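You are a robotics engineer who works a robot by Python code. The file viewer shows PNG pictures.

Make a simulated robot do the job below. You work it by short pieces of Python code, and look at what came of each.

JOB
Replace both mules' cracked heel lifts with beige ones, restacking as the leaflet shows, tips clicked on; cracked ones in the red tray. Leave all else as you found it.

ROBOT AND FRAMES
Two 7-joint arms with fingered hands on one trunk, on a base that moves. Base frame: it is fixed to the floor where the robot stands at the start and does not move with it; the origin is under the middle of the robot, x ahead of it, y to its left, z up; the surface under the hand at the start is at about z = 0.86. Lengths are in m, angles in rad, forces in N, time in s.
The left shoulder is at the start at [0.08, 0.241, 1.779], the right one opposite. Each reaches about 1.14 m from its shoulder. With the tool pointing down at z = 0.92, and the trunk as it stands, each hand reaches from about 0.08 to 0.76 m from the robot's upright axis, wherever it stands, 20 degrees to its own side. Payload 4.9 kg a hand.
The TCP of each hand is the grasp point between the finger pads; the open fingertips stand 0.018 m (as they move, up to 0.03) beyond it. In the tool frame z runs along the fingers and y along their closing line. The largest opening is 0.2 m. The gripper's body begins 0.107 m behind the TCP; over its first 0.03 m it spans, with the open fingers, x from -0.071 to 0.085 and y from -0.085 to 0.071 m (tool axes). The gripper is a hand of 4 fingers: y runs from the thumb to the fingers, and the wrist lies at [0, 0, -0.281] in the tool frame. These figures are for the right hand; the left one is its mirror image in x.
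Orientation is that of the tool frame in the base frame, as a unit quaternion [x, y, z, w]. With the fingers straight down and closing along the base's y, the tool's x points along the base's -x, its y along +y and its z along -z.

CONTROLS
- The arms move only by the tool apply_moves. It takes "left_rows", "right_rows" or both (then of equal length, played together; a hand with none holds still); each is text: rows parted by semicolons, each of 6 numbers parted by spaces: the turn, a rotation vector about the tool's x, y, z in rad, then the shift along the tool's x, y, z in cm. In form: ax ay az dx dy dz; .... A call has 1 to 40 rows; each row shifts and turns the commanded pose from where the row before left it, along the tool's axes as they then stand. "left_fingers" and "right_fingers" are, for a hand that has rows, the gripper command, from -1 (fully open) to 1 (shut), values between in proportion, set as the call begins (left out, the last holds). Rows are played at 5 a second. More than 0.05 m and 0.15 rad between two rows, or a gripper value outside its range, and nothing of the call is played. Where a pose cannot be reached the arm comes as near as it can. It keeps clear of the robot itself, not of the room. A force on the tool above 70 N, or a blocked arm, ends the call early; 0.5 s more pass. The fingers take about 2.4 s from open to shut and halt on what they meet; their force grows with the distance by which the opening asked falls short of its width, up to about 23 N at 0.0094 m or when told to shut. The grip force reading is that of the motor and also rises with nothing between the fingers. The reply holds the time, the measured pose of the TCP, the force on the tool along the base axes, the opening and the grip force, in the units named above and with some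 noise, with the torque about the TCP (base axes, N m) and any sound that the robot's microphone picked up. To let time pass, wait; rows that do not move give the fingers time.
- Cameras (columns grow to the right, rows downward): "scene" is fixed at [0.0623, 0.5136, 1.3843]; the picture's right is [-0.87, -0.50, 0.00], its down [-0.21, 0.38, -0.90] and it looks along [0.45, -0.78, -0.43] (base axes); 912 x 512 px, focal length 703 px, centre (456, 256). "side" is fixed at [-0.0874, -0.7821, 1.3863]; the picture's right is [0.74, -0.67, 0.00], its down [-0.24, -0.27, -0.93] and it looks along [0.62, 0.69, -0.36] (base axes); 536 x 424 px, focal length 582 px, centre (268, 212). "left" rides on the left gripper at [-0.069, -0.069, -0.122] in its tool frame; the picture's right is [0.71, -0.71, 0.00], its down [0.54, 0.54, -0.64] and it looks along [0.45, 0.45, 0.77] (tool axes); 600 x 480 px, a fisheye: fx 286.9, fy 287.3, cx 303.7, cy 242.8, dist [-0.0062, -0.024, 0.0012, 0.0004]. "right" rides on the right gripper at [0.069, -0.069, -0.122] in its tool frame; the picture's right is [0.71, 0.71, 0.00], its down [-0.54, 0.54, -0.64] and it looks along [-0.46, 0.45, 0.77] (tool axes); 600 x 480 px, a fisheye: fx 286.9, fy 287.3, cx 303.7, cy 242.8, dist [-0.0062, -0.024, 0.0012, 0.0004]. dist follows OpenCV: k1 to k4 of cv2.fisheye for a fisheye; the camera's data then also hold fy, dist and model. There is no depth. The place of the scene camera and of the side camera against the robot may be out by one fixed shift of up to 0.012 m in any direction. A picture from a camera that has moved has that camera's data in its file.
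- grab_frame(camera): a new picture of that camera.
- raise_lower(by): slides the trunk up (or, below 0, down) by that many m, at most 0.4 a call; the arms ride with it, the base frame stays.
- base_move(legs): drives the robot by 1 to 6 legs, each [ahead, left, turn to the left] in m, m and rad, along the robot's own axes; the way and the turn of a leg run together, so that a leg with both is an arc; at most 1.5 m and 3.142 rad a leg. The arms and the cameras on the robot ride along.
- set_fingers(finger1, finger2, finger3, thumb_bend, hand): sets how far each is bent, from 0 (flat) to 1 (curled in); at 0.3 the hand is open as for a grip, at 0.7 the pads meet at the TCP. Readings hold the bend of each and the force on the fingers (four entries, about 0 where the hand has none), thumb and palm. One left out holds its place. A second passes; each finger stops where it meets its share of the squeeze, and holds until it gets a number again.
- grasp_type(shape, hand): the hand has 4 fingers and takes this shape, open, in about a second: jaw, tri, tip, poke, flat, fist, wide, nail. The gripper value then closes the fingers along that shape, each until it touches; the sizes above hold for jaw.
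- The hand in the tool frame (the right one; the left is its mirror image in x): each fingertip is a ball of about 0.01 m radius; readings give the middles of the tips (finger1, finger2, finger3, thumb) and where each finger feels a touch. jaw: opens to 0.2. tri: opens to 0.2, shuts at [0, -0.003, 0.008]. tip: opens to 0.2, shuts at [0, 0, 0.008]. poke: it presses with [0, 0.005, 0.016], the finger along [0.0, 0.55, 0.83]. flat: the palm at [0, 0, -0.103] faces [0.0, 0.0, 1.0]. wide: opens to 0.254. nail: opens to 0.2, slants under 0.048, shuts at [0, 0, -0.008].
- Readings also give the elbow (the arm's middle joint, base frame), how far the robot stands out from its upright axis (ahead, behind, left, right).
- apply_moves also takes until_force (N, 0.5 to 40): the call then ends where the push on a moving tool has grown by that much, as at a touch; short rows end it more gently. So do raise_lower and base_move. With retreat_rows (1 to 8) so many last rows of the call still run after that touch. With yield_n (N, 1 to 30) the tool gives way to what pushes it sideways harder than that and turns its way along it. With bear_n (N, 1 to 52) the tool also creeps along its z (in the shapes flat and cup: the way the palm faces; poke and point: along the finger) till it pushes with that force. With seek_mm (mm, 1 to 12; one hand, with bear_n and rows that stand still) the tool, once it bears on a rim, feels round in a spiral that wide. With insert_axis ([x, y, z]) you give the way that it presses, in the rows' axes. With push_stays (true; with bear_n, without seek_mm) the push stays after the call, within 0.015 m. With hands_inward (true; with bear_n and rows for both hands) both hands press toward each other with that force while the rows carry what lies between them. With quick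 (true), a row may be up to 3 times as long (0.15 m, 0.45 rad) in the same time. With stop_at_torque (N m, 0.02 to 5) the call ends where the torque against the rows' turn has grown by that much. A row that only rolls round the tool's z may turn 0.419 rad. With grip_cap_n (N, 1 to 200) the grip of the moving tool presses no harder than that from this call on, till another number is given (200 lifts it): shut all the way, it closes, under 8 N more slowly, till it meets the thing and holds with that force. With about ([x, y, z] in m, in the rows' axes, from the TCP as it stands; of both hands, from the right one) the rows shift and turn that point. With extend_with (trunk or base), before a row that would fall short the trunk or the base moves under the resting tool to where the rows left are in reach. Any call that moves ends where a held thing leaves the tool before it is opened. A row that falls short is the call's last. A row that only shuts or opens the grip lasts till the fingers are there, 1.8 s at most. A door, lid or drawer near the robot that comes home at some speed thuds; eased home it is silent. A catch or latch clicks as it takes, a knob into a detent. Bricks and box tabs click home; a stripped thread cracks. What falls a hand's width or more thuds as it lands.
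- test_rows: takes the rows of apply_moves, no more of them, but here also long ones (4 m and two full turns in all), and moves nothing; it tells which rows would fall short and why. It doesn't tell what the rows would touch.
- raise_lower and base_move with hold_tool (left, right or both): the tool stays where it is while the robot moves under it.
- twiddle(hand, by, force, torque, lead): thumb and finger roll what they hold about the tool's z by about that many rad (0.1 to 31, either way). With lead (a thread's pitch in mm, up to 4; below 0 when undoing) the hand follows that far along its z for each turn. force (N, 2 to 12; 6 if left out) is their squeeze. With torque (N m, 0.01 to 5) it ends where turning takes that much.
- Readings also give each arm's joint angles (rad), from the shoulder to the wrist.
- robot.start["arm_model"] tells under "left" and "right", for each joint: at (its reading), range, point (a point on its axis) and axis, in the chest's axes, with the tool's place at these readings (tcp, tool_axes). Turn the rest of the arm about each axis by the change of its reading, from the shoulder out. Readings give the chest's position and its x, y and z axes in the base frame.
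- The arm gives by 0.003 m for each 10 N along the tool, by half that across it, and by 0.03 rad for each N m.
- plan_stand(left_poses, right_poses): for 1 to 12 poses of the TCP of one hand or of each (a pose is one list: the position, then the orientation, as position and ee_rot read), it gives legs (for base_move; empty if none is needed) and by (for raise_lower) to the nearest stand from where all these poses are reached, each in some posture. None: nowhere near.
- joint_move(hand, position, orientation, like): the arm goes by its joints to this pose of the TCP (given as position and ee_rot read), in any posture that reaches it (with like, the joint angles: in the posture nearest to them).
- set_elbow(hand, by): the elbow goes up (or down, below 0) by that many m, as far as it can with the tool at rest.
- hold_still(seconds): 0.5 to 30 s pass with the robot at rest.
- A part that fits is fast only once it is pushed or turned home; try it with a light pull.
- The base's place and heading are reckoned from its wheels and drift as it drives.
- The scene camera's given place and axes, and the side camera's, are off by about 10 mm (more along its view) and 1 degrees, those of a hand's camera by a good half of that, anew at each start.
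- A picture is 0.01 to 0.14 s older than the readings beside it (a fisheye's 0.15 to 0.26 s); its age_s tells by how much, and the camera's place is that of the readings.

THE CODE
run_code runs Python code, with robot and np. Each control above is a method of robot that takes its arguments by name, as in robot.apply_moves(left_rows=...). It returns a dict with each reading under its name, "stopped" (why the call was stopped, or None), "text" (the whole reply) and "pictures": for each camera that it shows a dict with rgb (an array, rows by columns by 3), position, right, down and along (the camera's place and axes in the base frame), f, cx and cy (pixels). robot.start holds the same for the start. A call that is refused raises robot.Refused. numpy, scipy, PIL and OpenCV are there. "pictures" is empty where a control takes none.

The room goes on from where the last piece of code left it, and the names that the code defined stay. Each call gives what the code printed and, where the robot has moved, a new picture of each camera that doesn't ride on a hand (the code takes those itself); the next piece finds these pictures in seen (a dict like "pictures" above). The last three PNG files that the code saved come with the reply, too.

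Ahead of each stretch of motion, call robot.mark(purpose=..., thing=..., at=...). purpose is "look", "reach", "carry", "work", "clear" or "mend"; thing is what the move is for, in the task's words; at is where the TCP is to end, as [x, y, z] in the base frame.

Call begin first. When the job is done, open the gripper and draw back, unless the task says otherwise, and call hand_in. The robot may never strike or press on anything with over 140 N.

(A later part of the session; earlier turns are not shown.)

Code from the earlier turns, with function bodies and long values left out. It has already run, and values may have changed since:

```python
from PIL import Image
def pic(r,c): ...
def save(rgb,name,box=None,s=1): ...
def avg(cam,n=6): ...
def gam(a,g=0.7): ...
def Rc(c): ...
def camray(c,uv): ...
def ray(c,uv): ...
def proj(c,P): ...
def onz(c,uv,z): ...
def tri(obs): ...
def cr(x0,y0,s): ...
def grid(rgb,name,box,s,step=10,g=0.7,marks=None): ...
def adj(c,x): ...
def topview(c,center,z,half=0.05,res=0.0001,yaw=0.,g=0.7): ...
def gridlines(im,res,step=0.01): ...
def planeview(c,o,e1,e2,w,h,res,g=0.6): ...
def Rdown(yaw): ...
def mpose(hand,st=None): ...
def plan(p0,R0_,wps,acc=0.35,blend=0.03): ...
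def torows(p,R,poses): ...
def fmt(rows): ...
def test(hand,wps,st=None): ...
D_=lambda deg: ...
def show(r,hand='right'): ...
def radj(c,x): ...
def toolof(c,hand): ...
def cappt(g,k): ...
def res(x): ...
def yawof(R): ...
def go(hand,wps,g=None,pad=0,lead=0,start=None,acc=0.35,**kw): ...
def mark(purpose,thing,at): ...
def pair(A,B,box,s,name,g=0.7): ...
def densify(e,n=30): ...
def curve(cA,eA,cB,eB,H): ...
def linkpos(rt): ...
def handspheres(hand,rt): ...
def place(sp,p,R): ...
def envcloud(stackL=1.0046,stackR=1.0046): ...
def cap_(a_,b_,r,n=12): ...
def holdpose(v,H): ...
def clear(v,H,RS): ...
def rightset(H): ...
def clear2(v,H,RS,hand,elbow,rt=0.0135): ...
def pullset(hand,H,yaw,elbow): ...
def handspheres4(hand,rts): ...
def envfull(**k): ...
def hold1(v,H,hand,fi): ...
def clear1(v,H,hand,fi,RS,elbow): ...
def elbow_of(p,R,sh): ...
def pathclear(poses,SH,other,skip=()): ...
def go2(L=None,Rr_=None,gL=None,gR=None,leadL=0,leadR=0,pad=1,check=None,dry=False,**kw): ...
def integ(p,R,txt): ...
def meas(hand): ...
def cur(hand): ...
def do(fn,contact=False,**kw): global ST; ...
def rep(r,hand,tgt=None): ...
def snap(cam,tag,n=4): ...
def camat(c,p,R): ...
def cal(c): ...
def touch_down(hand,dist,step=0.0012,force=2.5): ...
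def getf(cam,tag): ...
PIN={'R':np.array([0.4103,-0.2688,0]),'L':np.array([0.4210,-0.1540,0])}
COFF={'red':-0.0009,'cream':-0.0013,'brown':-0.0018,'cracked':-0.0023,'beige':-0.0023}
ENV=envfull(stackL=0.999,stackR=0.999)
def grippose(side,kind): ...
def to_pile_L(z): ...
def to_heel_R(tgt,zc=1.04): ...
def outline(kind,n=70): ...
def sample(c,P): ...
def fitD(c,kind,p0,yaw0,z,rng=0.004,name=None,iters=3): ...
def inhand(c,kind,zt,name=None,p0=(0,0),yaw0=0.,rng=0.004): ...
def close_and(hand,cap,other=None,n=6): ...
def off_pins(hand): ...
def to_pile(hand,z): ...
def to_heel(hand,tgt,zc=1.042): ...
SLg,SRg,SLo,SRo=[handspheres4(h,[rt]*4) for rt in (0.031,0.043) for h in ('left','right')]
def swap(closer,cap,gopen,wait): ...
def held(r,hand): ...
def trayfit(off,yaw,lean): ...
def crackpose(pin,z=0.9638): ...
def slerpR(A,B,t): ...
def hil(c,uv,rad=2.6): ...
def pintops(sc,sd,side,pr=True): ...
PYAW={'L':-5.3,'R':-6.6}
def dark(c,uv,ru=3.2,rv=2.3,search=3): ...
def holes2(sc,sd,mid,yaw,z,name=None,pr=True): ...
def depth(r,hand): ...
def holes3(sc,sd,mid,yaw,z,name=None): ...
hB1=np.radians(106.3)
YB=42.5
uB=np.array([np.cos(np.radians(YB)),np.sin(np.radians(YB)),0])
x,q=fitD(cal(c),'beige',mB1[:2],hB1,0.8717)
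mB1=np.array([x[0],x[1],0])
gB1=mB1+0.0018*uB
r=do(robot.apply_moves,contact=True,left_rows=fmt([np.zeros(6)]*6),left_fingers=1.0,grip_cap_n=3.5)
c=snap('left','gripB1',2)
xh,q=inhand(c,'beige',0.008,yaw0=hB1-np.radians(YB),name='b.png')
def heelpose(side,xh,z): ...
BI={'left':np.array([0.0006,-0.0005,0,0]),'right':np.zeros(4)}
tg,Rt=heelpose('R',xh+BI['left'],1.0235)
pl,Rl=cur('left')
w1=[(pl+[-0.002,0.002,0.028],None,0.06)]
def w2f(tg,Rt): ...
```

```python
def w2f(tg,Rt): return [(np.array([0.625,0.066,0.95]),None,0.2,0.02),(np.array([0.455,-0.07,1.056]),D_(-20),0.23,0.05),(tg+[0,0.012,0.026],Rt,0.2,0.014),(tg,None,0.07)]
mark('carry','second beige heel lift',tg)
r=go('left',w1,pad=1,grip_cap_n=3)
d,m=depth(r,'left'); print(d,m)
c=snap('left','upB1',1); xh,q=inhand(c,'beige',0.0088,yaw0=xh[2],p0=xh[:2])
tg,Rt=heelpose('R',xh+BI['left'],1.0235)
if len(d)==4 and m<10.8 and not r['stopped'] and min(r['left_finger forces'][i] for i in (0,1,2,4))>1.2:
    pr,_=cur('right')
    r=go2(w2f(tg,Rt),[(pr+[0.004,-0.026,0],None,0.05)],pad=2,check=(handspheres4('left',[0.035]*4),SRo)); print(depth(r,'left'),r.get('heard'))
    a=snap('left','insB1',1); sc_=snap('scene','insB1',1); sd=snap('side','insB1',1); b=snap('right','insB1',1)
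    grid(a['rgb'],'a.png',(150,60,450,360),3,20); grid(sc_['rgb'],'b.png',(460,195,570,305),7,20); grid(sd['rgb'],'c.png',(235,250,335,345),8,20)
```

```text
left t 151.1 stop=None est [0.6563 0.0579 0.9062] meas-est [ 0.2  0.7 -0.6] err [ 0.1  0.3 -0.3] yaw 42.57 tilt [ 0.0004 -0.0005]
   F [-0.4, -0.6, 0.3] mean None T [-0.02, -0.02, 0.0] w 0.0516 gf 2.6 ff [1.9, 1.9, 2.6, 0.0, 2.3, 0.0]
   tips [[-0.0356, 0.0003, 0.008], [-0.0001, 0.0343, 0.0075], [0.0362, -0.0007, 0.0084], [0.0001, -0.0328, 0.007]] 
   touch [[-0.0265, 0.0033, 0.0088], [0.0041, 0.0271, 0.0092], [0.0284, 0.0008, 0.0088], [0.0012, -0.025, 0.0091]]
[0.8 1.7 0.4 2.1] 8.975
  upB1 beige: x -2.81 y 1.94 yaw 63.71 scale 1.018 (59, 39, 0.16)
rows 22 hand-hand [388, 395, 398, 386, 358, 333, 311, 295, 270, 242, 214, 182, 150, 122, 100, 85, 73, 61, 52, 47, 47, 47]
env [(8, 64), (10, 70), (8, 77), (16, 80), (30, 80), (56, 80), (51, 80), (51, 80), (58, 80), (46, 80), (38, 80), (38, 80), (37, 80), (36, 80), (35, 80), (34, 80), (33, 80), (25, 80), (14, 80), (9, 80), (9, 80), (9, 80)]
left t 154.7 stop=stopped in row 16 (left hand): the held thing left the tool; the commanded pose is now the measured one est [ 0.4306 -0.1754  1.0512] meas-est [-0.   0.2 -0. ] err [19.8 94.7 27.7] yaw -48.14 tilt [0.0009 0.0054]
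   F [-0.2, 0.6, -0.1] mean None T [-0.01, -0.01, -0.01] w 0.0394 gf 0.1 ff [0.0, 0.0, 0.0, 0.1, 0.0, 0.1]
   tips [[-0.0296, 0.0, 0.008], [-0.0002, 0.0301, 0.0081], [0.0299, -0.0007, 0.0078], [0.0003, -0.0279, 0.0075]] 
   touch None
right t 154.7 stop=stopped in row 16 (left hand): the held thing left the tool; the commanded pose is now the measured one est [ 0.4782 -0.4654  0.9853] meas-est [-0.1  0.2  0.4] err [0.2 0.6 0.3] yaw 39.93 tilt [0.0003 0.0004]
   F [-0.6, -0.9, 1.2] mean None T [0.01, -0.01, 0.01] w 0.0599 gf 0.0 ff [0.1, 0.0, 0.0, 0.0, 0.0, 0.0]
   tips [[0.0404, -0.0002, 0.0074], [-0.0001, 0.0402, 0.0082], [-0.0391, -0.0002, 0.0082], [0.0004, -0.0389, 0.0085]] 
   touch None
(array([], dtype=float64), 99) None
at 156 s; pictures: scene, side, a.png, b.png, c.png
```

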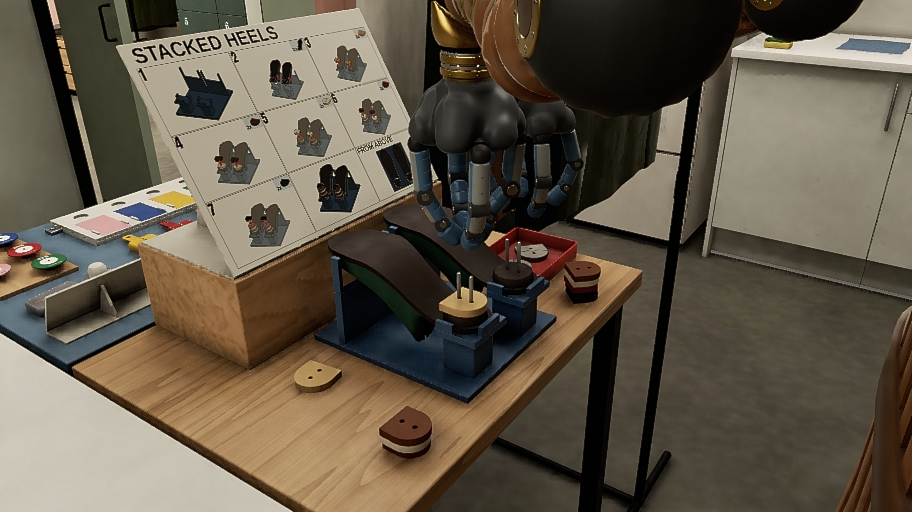

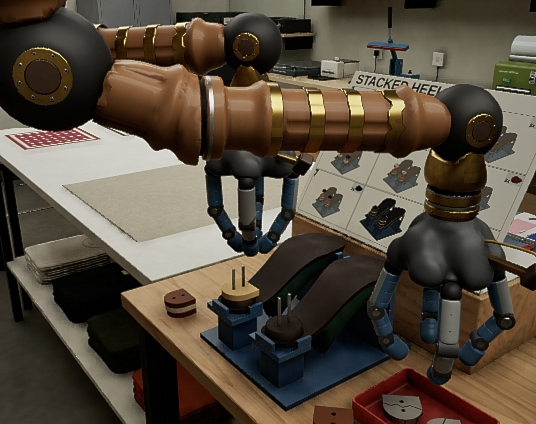

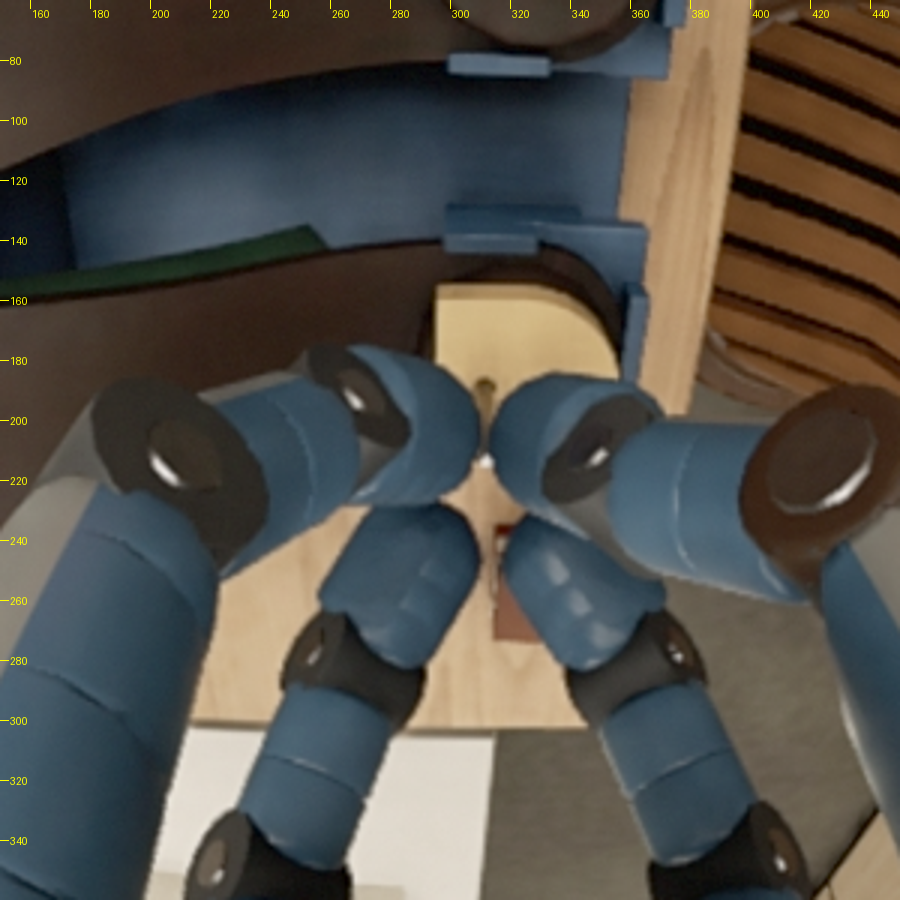

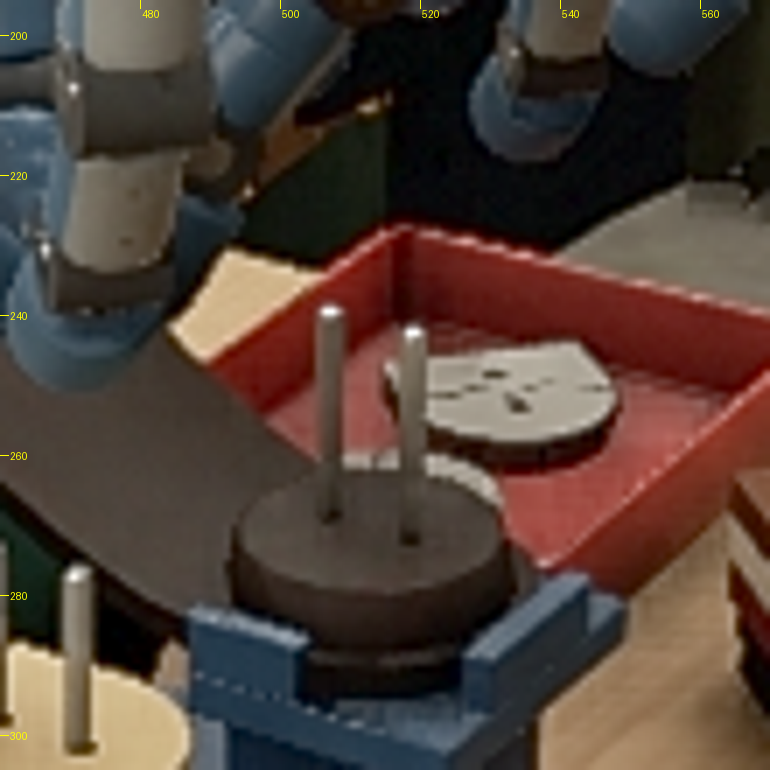

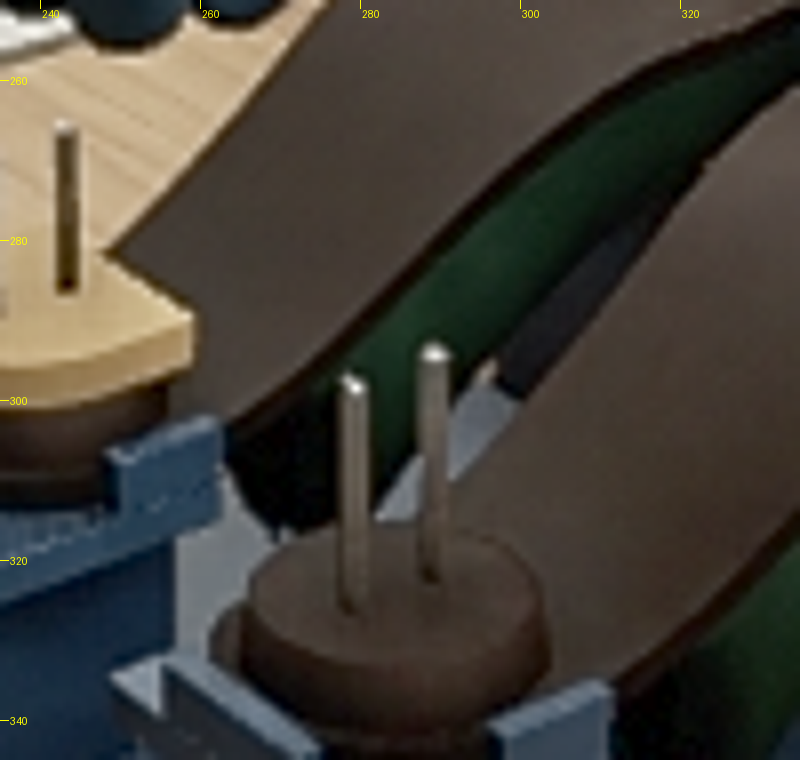

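```python
print(r['text'][:600])
a=snap('left','drop2',4); sc_=snap('scene','drop2',6); sd=snap('side','drop2',6)
S=cal(sc_)
grid(sc_['rgb'],'a.png',(280,345,360,405),11,10)
grid(a['rgb'],'b.png',(0,0,600,480),1.6,40)
for s_ in 'LR': pintops(sc_,sd,s_,pr=False)
d=np.abs(sc_['rgb']-getf('scene','hoverB1')['rgb']).max(2)
Image.fromarray(np.clip(d*4,0,255).astype(np.uint8)).save('c.png')
```

```text
clock: 154.7
left_position: [0.4298, -0.1742, 1.0519]
left_ee_rot: [0.408, 0.913, 0.002, -0.001]
left_wrist_force: [-0.2, 0.6, -0.1]
left_ft_torque: [-0.01, -0.01, -0.01]
left_grip_width: 0.0394
left_grasp_force: 0.1
left_shape: jaw
left_bend: [0.62, 0.62, 0.62, 0.62]
left_finger forces: [0.0, 0.0, 0.0, 0.1, 0.0, 0.1]
left_fingertips: [[-0.0296, 0.0, 0.008], [-0.0002, 0.0301, 0.0081], [0.0299, -0.0007, 0.0078], [0.0003, -0.0279, 0.0075]]
left_joint angles: [-0.838, 0.192, -0.047, 1.445, 0.003, -1.637, 1.614]
left_elbow: [0.1623, 0.1467, 1.3453]
right_position: [0.4784, -0.4648, 0.9862]
right_e
L mid [ 0.4219 -0.1522  1.0005] vs PIN [0.27 1.06] len 17.6 yaw -5.6
R mid [ 0.4113 -0.2676  0.9997] vs PIN [-0.15 -0.09] len 18.0 yaw -3.7
at 156 s; pictures: a.png, b.png, c.png
```

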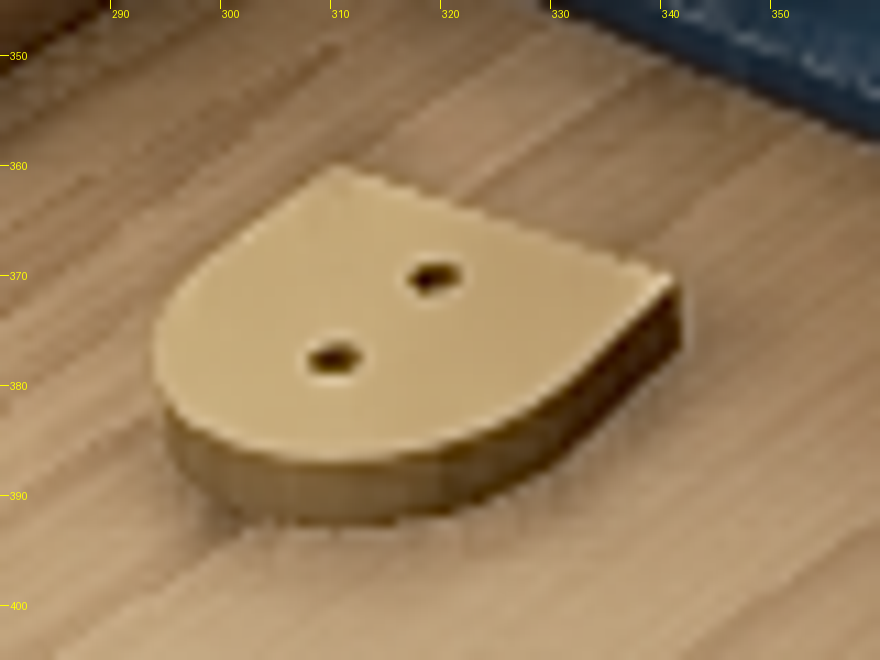

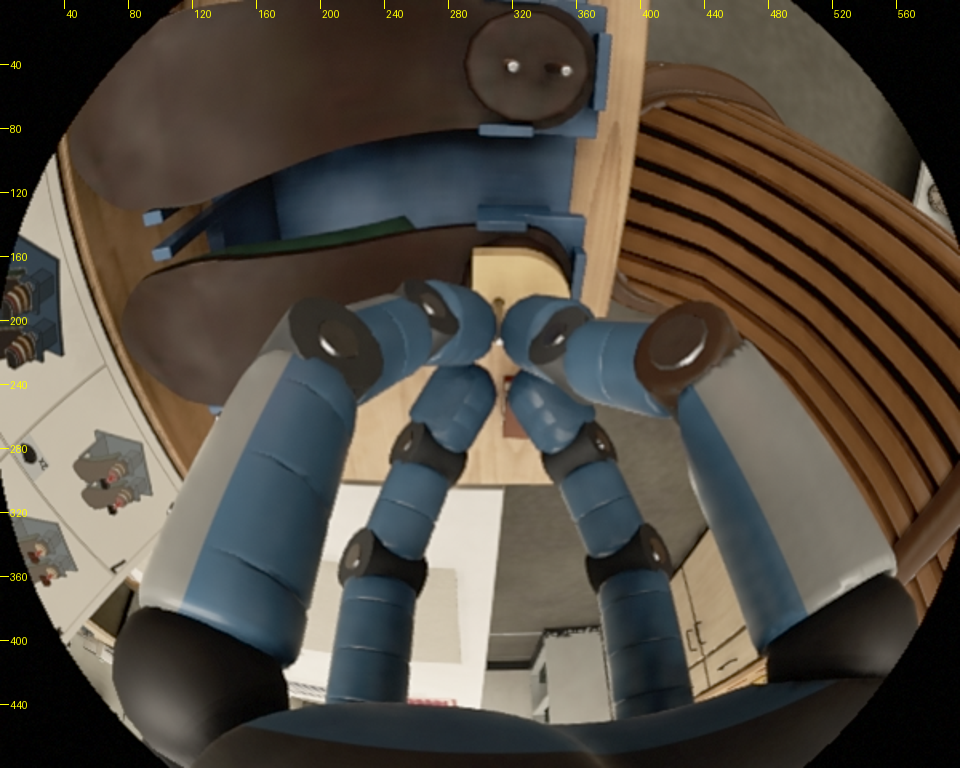

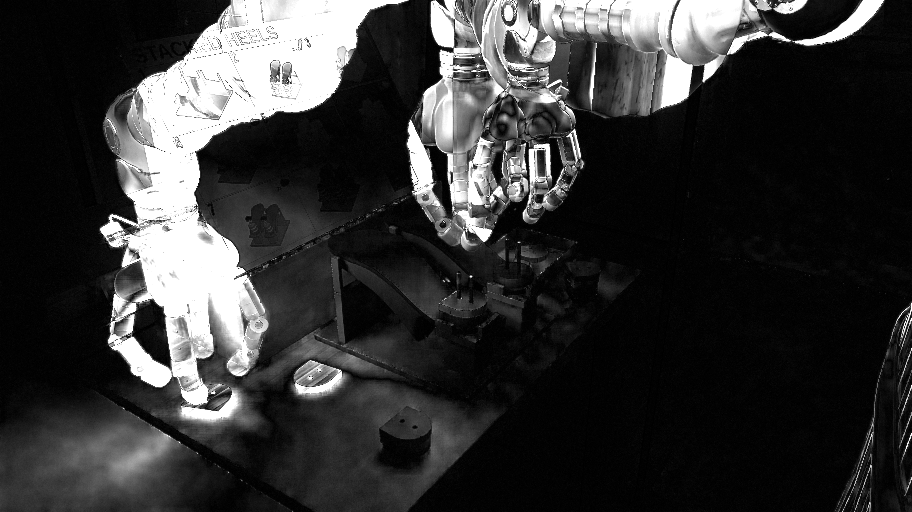

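```python
hr=onz(S,dark(sc_,(310.3,377.5))[0],0.8707); hf=onz(S,dark(sc_,(319.3,370.2))[0],0.8707); print(hr,hf,np.linalg.norm(hf-hr))
m=(hr+hf)/2; h=np.arctan2(*(hf-hr)[[1,0]]); print(m,np.degrees(h))
x,q=fitD(S,'beige',m[:2],h,0.8707,name='a.png'); print(x,np.degrees(x[2]),q)
mB1=np.array([x[0],x[1],0]); hB1=x[2]; gB1=mB1+COFF['beige']*np.array([np.cos(hB1),np.sin(hB1),0])
SH=handspheres4('left',[0.039]*4)
for k in (0,90,180,-90):
    out=[]
    for z in (0.88,0.91,0.95,1.0):
        s_=place(SH,gB1+[0,0,z],Rdown(hB1+np.radians(k))); m_=s_[:,2]>0.895; d=ENV.query(s_[m_,:3])[0]-s_[m_,3]; out.append((round(float(1000*d.min()),1),int(np.where(m_)[0][d.argmin()])))
    print(round(np.degrees(hB1))+k,out)
Image.fromarray(gridlines(topview(S,(0.57,-0.05),0.8707,0.12,0.0003),0.0003)).save('b.png')
```

```text
[ 0.5764 -0.0339  0.8707] [ 0.5767 -0.0519  0.8707] 0.018009674484736594
[ 0.5766 -0.0429  0.8707] -89.0293073053296
[ 0.5762 -0.0427 -1.547   1.0058] -88.63918940080465 (72, 38, 0.27)
-89 [(-5.3, 6), (-5.3, 6), (-5.3, 6), (12.1, 2)]
1 [(-8.5, 57), (-5.3, 45), (-5.3, 45), (12.1, 41)]
91 [(-5.3, 32), (-5.3, 32), (-5.3, 32), (12.1, 28)]
-179 [(-5.3, 19), (-5.3, 19), (-5.3, 19), (12.1, 15)]
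at 156 s; pictures: a.png, b.png
```

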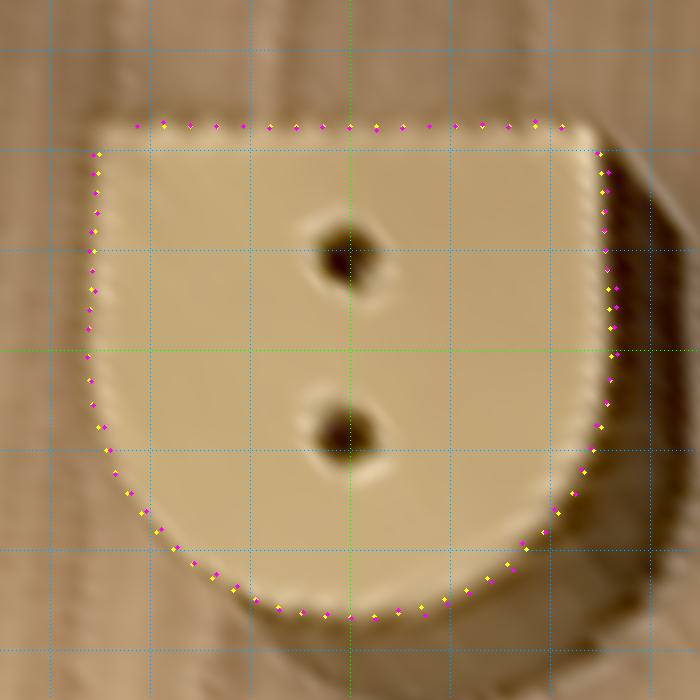

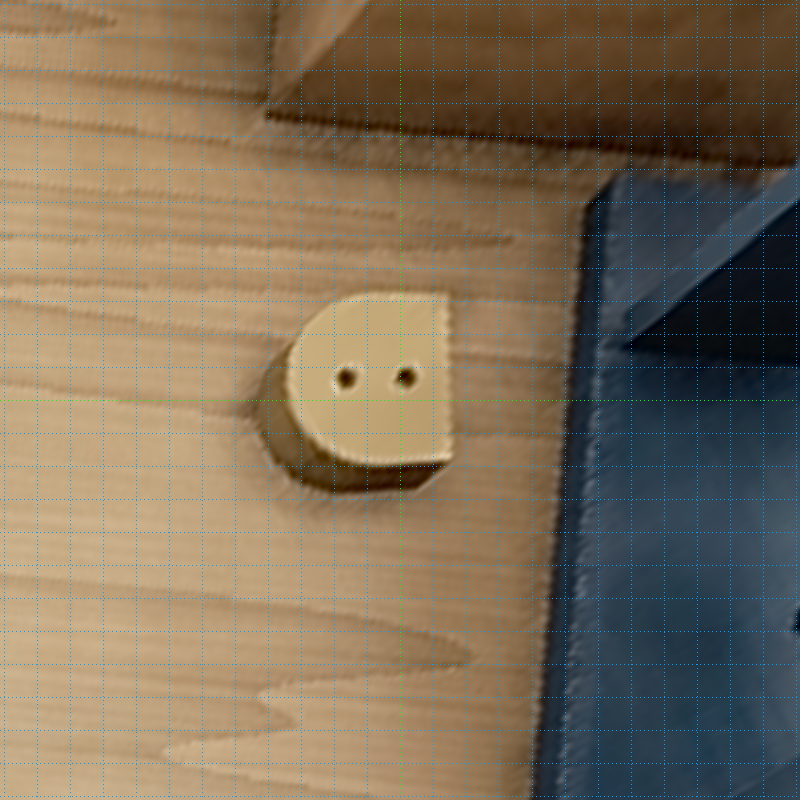

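```python
def clr(SH,p,R,zmin=0.895):
    s_=place(SH,p,R); d,i=ENV.query(s_[:,:3]); d=d-s_[:,3]; out=[]
    for nm,idx in (('f1',range(0,13)),('f2',range(13,26)),('f3',range(26,39)),('th',range(39,52)),('body',range(52,57)),('cam',range(57,59))):
        idx=[k for k in idx if s_[k,2]>zmin]; k=idx[int(np.argmin(d[idx]))]; out.append('%s %.0f@%s'%(nm,1000*d[k],np.round(ENV.data[i[k]],3)) if d[k]<0.02 else '%s ok'%nm)
    return out
for e,ey_,rt in ((0.008,0,0.046),(0.011,0,0.049),(0.011,0.004,0.049),(0.014,0.004,0.052)):
    SH=handspheres4('left',[rt]*4)
    for z in (0.88,0.92,0.96):
        print(e,ey_,z,clr(SH,gB1+[-e,ey_,z],Rdown(hB1)))
# where the left mule's edge is, from the hand picture
A=cal(a)
Image.fromarray(gridlines(topview(cal(getf('left','hoverB2c')),(0.53,-0.1),0.98,0.12,0.0003),0.0003)).save('a.png')
E=ENV.data; m_=(E[:,0]>0.47)&(E[:,0]<0.6)&(E[:,1]>-0.135)&(E[:,2]>0.9)&(E[:,1]<-0.05)
grid(sc_['rgb'],'b.png',(300,215,460,365),6,20,marks=proj(S,E[m_][::3]))
```

```text
0.008 0 0.88 ['f1 1@[ 0.569 -0.124  0.956]', 'f2 3@[ 0.662 -0.039  0.93 ]', 'f3 ok', 'th ok', 'body ok', 'cam 16@[ 0.519 -0.129  0.982]']
0.008 0 0.92 ['f1 -8@[ 0.569 -0.124  0.971]', 'f2 3@[ 0.662 -0.039  0.97 ]', 'f3 ok', 'th ok', 'body ok', 'cam ok']
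0.008 0 0.96 ['f1 -6@[ 0.571 -0.124  1.006]', 'f2 9@[ 0.662 -0.039  0.99 ]', 'f3 ok', 'th ok', 'body ok', 'cam ok']
0.011 0 0.88 ['f1 -0@[ 0.564 -0.124  0.955]', 'f2 5@[ 0.662 -0.039  0.93 ]', 'f3 ok', 'th ok', 'body ok', 'cam 17@[ 0.517 -0.129  0.981]']
0.011 0 0.92 ['f1 -8@[ 0.564 -0.124  0.97 ]', 'f2 5@[ 0.662 -0.039  0.97 ]', 'f3 ok', 'th ok', 'body ok', 'cam ok']
0.011 0 0.96 ['f1 -6@[ 0.568 -0.124  1.005]', 'f2 11@[ 0.662 -0.039  0.99 ]', 'f3 ok', 'th ok', 'body ok', 'cam ok']
0.011 0.004 0.88 ['f1 4@[ 0.564 -0.124  0.955]', 'f2 5@[ 0.663 -0.034  0.93 ]', 'f3 ok', 'th ok', 'body ok', 'cam 19@[ 0.517 -0.129  0.981]']
0.011 0.004 0.92 ['f1 -4@[ 0.564 -0.124  0.97 ]', 'f2 5@[ 0.663 -0.034  0.97 ]', 'f3 ok', 'th ok', 'body ok', 'cam ok']
0.011 0.004 0.96 ['f1 -3@[ 0.568 -0.124  1.005]', 'f2 12@[ 0.663 -0.034  0.99 ]', 'f3 ok', 'th ok', 'body ok', 'cam ok']
0.014 0.004 0.88 ['f1 3@[ 0.564 -0.124  0.955]', 'f2 8@[ 0.663 -0.034  0.93 ]', 'f3 ok', 'th ok', 'body ok', 'cam ok']
0.014 0.004 0.92 ['f1 -5@[ 0.564 -0.124  0.97 ]', 'f2 8@[ 0.663 -0.034  0.97 ]', 'f3 ok', 'th ok', 'body ok', 'cam ok']
0.014 0.004 0.96 ['f1 -3@[ 0.564 -0.124  1.005]', 'f2 13@[ 0.663 -0.034  0.99 ]', 'f3 ok', 'th ok', 'body ok', 'cam ok']
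at 156 s; pictures: a.png, b.png
```

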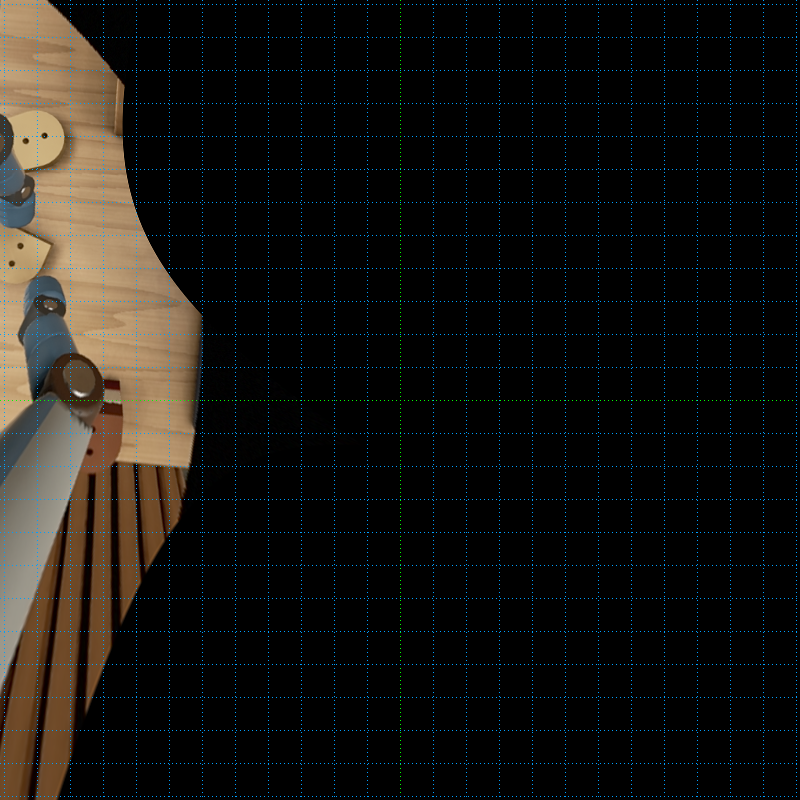

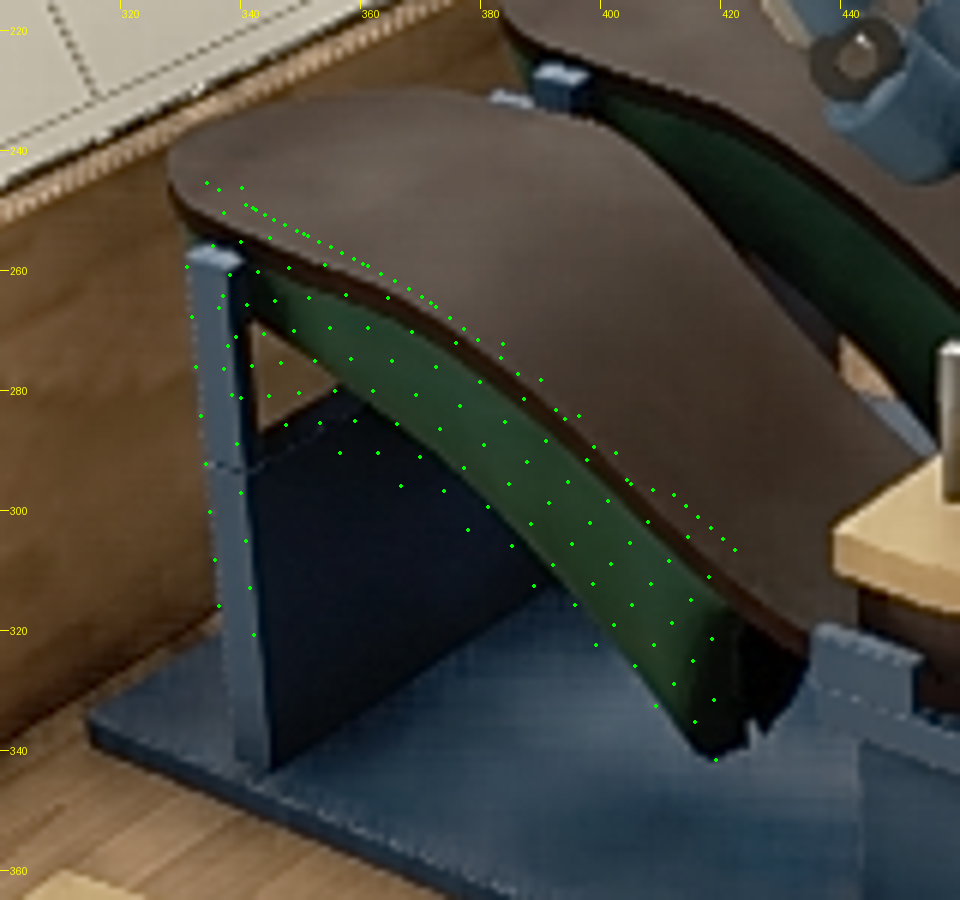

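```python
Rb=Rdown(hB1)
wA=[(np.array([0.485,-0.045,1.052]),D_(-72),0.22,0.04),(gB1+[-0.02,0.032,0.985],Rb,0.18,0.025),(gB1+[-0.012,0.016,0.918],None,0.12)]
SH=handspheres4('left',[0.0505]*4)
go2(wA+[(gB1+[-0.011,0.004,0.889],None,0.06,0.004),(gB1+[-0.011,0.003,0.879],None,0.03)],None,check=(SH,SRo),dry=True)
mark('mend','second beige heel lift',wA[-1][0])
r=go('left',wA,g=0.19,pad=2)
c=snap('left','hoverB1b',4)
x,q=fitD(cal(c),'beige',mB1[:2],hB1,0.8717,name='b.png'); print(x,np.degrees(x[2]),q)
grid(c['rgb'],'a.png',(0,0,600,480),1.6,40)
```

```text
rows 17 hand-hand [118, 136, 166, 208, 241, 261, 277, 291, 290, 282, 275, 271, 267, 263, 263, 263, 263]
env [(36, 80), (35, 80), (35, 80), (43, 80), (50, 80), (41, 80), (31, 80), (28, 80), (19, 80), (10, 80), (7, 80), (3, 80), (0, 80), (0, 80), (1, 80), (0, 80), (0, 80)]
every row is in reach
left t 158.8 stop=None est [ 0.5628 -0.0245  0.9186] meas-est [-0.9 -0.1  0.4] err [-1.4 -0.1  0.6] yaw -88.59 tilt [0.0001 0.0007]
   F [0.0, -0.3, -0.1] mean [0.41, 0.07, -0.69] T [0.01, -0.02, -0.05] w 0.082 gf 0.0 ff [0.1, 0.1, 0.1, 0.0, 0.0, 0.1]
   tips [[-0.0501, -0.0006, 0.0079], [-0.0003, 0.0493, 0.0077], [0.0495, -0.0003, 0.0073], [-0.0008, -0.0499, 0.0081]] 
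   touch None
[ 0.5764 -0.0446 -1.5618  1.0101] -89.48620163433893 (57, 51, 0.11)
at 159 s; pictures: scene, side, b.png, a.png
```

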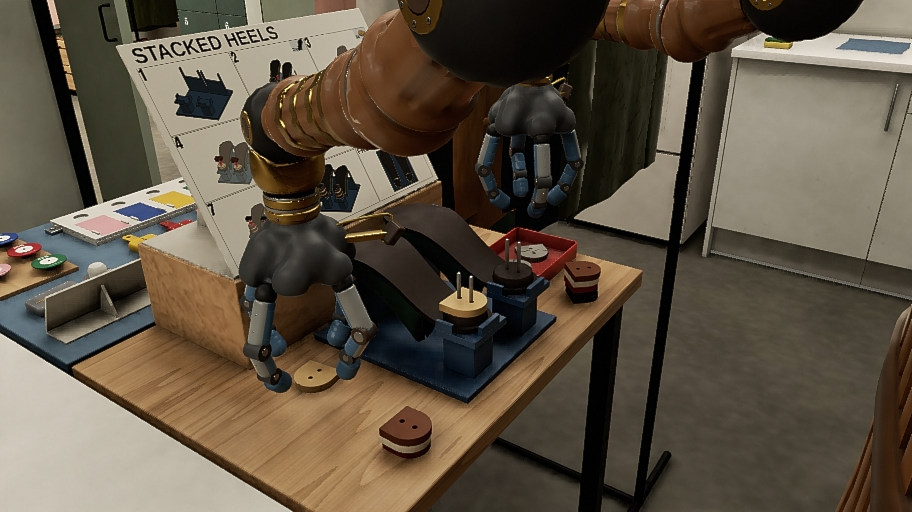

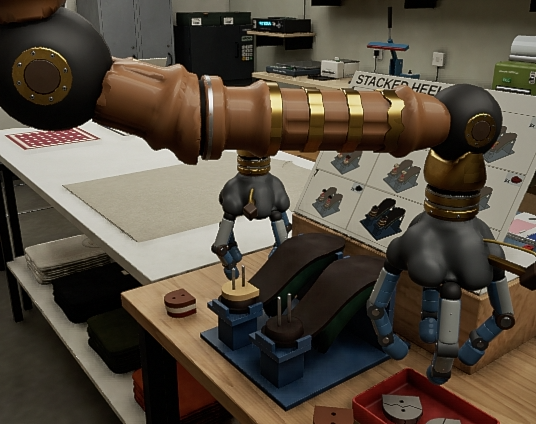

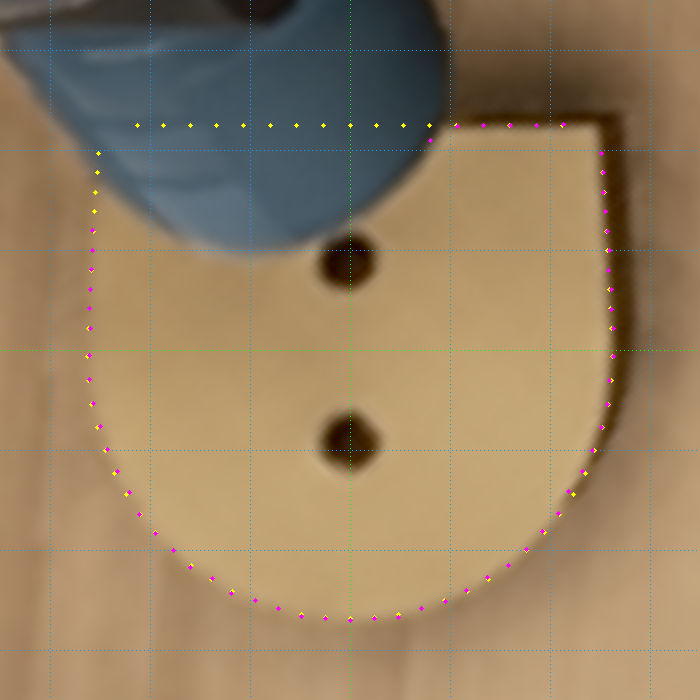

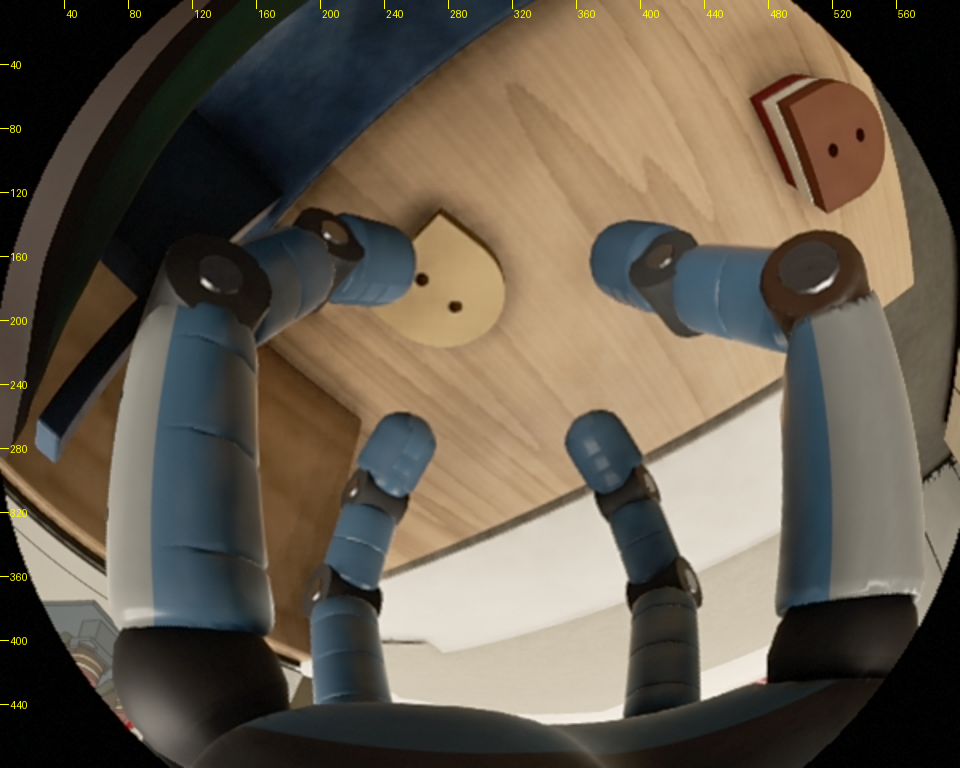

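```python
hB1=np.radians(-89.4); mB1=np.array([0.576,-0.0445,0]); gB1=mB1+COFF['beige']*np.array([np.cos(hB1),np.sin(hB1),0])
t0=gB1+[-0.010,0.003,0]
mark('mend','second beige heel lift',t0+[0,0,0.879])
r=go('left',[(t0+[0,0.004,0.896],Rdown(hB1),0.07,0.004),(t0+[0,0,0.885],None,0.04,0.002),(t0+[0,0,0.8785],None,0.02)],pad=2,contact=True)
c=snap('left','preB1b',2); inhand(c,'beige',0.008,p0=(0.005,0.010))
grid(c['rgb'],'a.png',(0,0,600,480),1.6,40)
```

```text
left t 160.9 stop=None est [ 0.566  -0.0392  0.8785] meas-est [1.5 0.3 1.4] err [ 0.  0. -0.] yaw -89.40 tilt [0. 0.]
   F [-0.3, 1.5, 5.1] mean [0.06, 0.47, 4.12] T [0.06, -0.04, -0.04] w 0.0811 gf 0.0 ff [1.4, 1.4, 2.4, 0.0, 0.0, 0.1]
   tips [[-0.0489, 0.0004, 0.0082], [0.0007, 0.0494, 0.0084], [0.0495, -0.0003, 0.0073], [-0.0008, -0.0499, 0.0081]] 
   touch [[-0.0482, -0.0013, 0.0194], [-0.0006, 0.0479, 0.0205], [0.049, -0.0013, 0.019], None]
  preB1b beige: x 4.40 y 10.29 yaw 0.79 scale 1.013 (72, 53, 0.21)
at 161 s; pictures: scene, side, a.png
```

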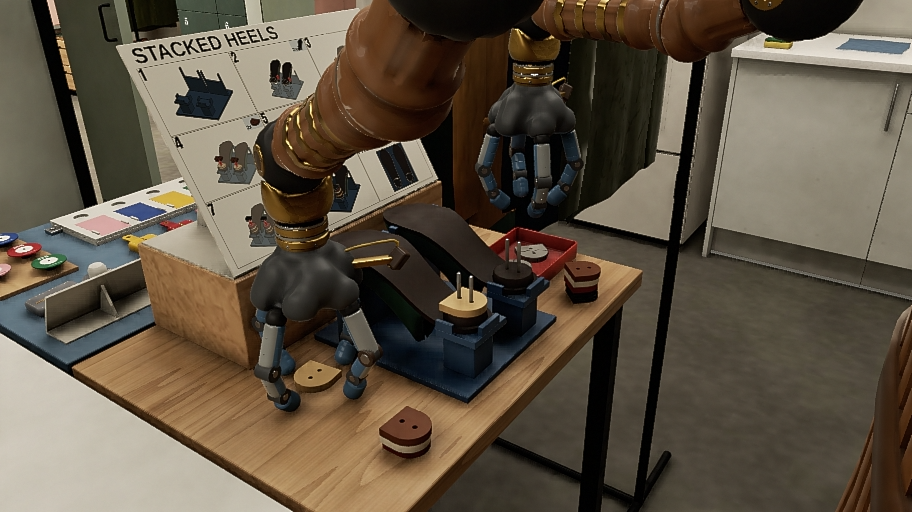

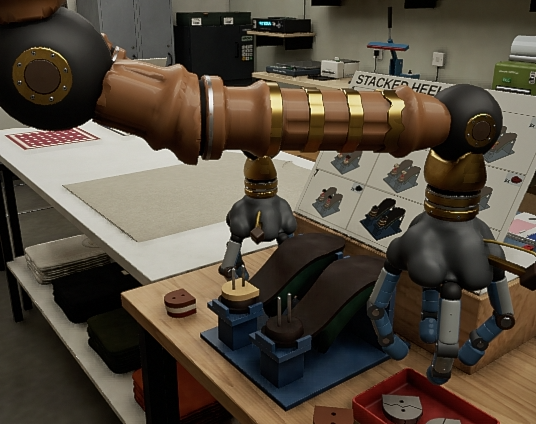

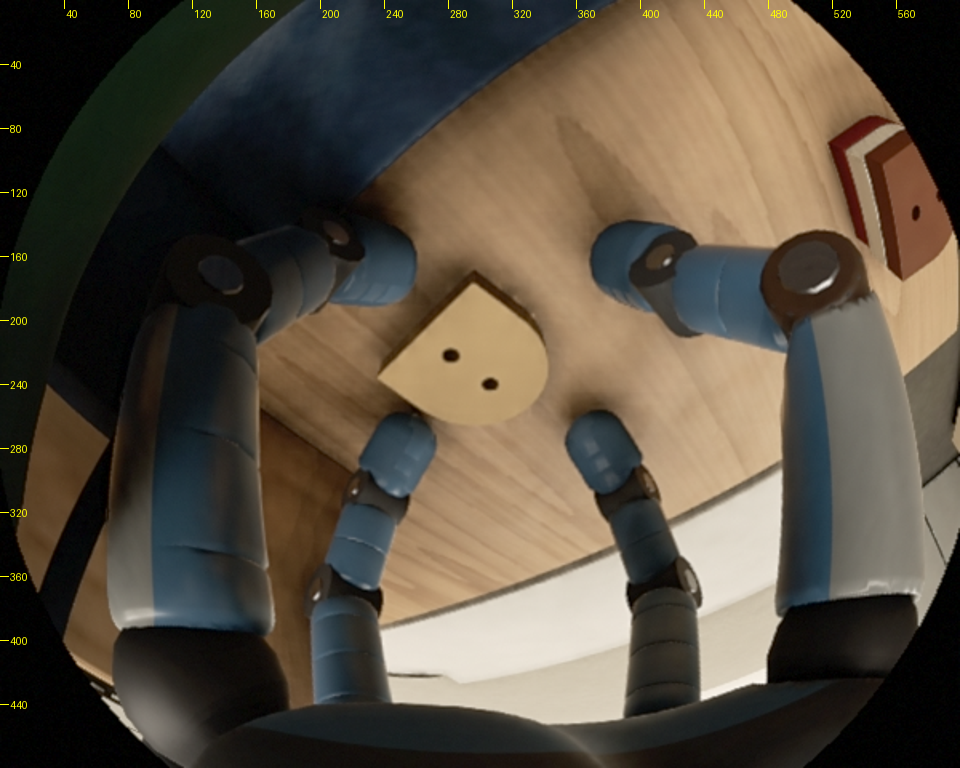

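```python
r=do(robot.apply_moves,contact=True,left_rows=fmt([np.zeros(6)]*6),left_fingers=1.0,grip_cap_n=9); rep(r,'left'); print(depth(r,'left'))
c=snap('left','gripB1b',2); xh,q=inhand(c,'beige',0.008,p0=(0.002,0.002),name='b.png',rng=0.006)
grid(c['rgb'],'a.png',(150,90,450,390),3,20)
```

```text
left t 163.4 stop=None est [ 0.566  -0.0392  0.8785] meas-est [1.8 0.1 0.9] err None yaw -89.40 tilt [0. 0.]
   F [0.7, -0.8, 3.0] mean [0.6, 0.17, 4.59] T [-0.01, -0.03, 0.0] w 0.0484 gf 9.3 ff [8.0, 8.7, 7.0, 0.1, 7.4, 0.1]
   tips [[-0.0321, 0.0006, 0.0066], [0.0005, 0.0328, 0.0086], [0.0312, 0.0005, 0.0073], [-0.0005, -0.0332, 0.0069]] 
   touch [[-0.025, -0.0004, 0.009], [-0.002, 0.0261, 0.0112], [0.0235, 0.0008, 0.0095], [-0.0014, -0.0259, 0.0089]]
(array([2.4, 2.6, 2.2, 2. ]), np.float64(9.65))
  gripB1b beige: x 2.32 y 0.19 yaw -0.45 scale 1.015 (60, 32, 0.25)
at 163 s; pictures: scene, side, b.png, a.png
```

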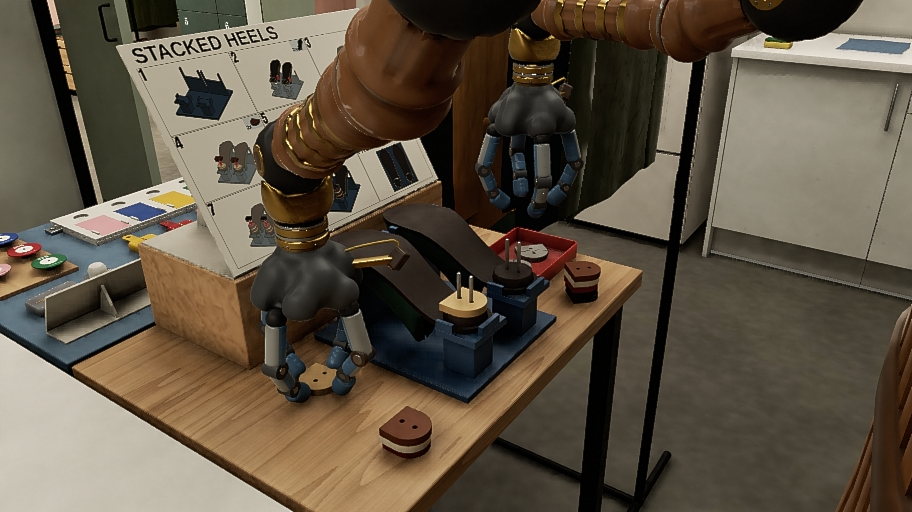

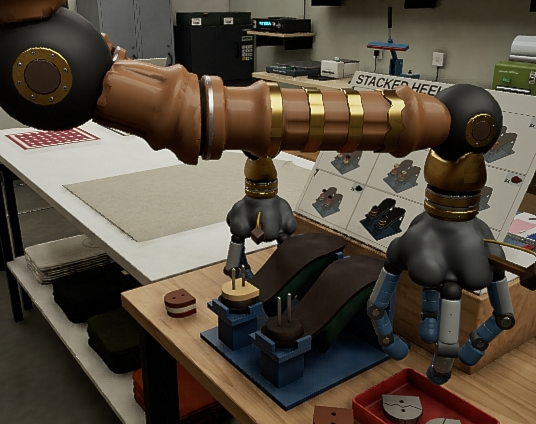

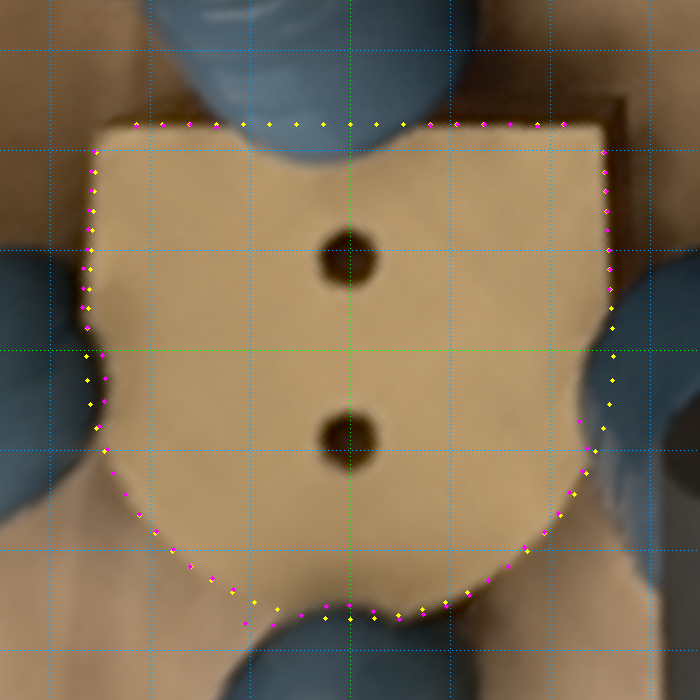

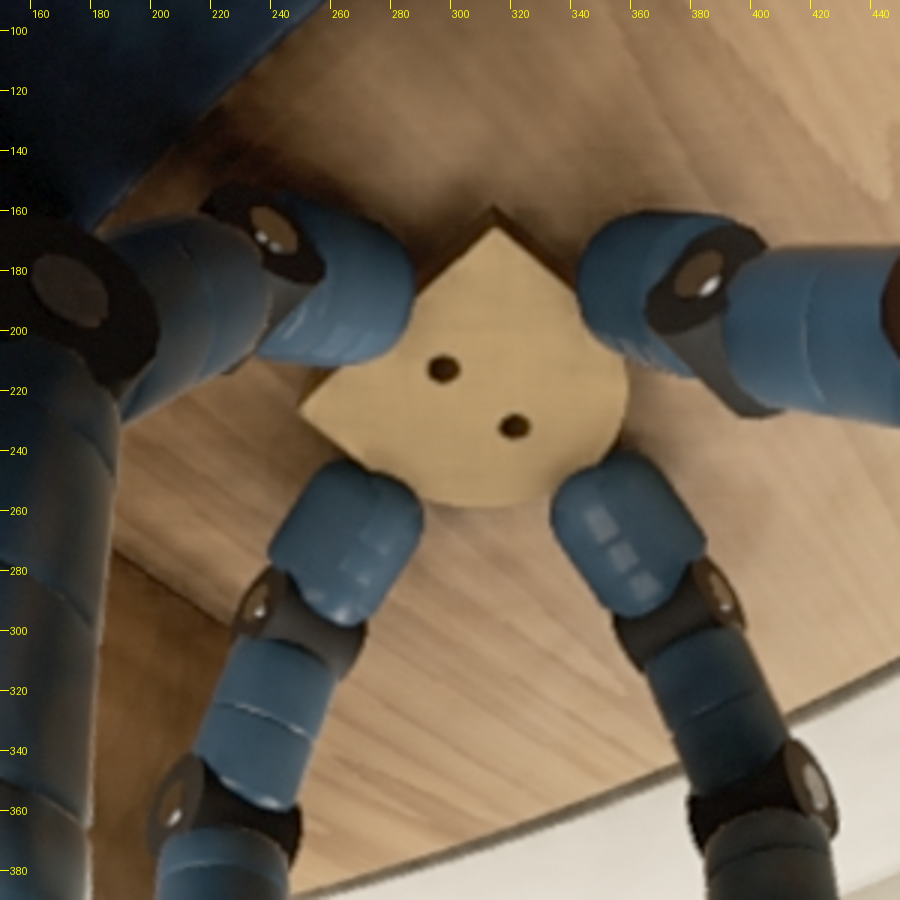

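```python
pl,Rl=cur('left')
tg,Rt=heelpose('R',xh+BI['left'],1.0235); print(tg,np.degrees(yawof(Rt)))
w1=[(pl+[0,0.001,0.006],None,0.03,0.002),(pl+[-0.005,0.012,0.028],None,0.07)]
def w2f(tg,Rt): return [(np.array([0.525,-0.012,0.965]),D_(-78),0.2,0.03),(np.array([0.44,-0.085,1.056]),D_(-42),0.22,0.045),(tg+[0,0.012,0.026],Rt,0.2,0.014),(tg,None,0.07)]
go2(w1+w2f(tg,Rt),None,check=(handspheres4('left',[0.033]*4),SRo),dry=True)
```

```text
[ 0.4085 -0.2669  1.0235] -6.153775210203704
rows 19 hand-hand [262, 265, 270, 271, 273, 268, 249, 229, 213, 196, 173, 141, 111, 84, 66, 55, 46, 41, 41]
env [(3, 80), (6, 80), (8, 80), (14, 80), (22, 80), (27, 80), (32, 80), (37, 80), (40, 80), (35, 80), (37, 80), (37, 80), (36, 80), (34, 80), (33, 80), (25, 80), (14, 80), (8, 80), (8, 80)]
every row is in reach
at 163 s; pictures: scene, side
```

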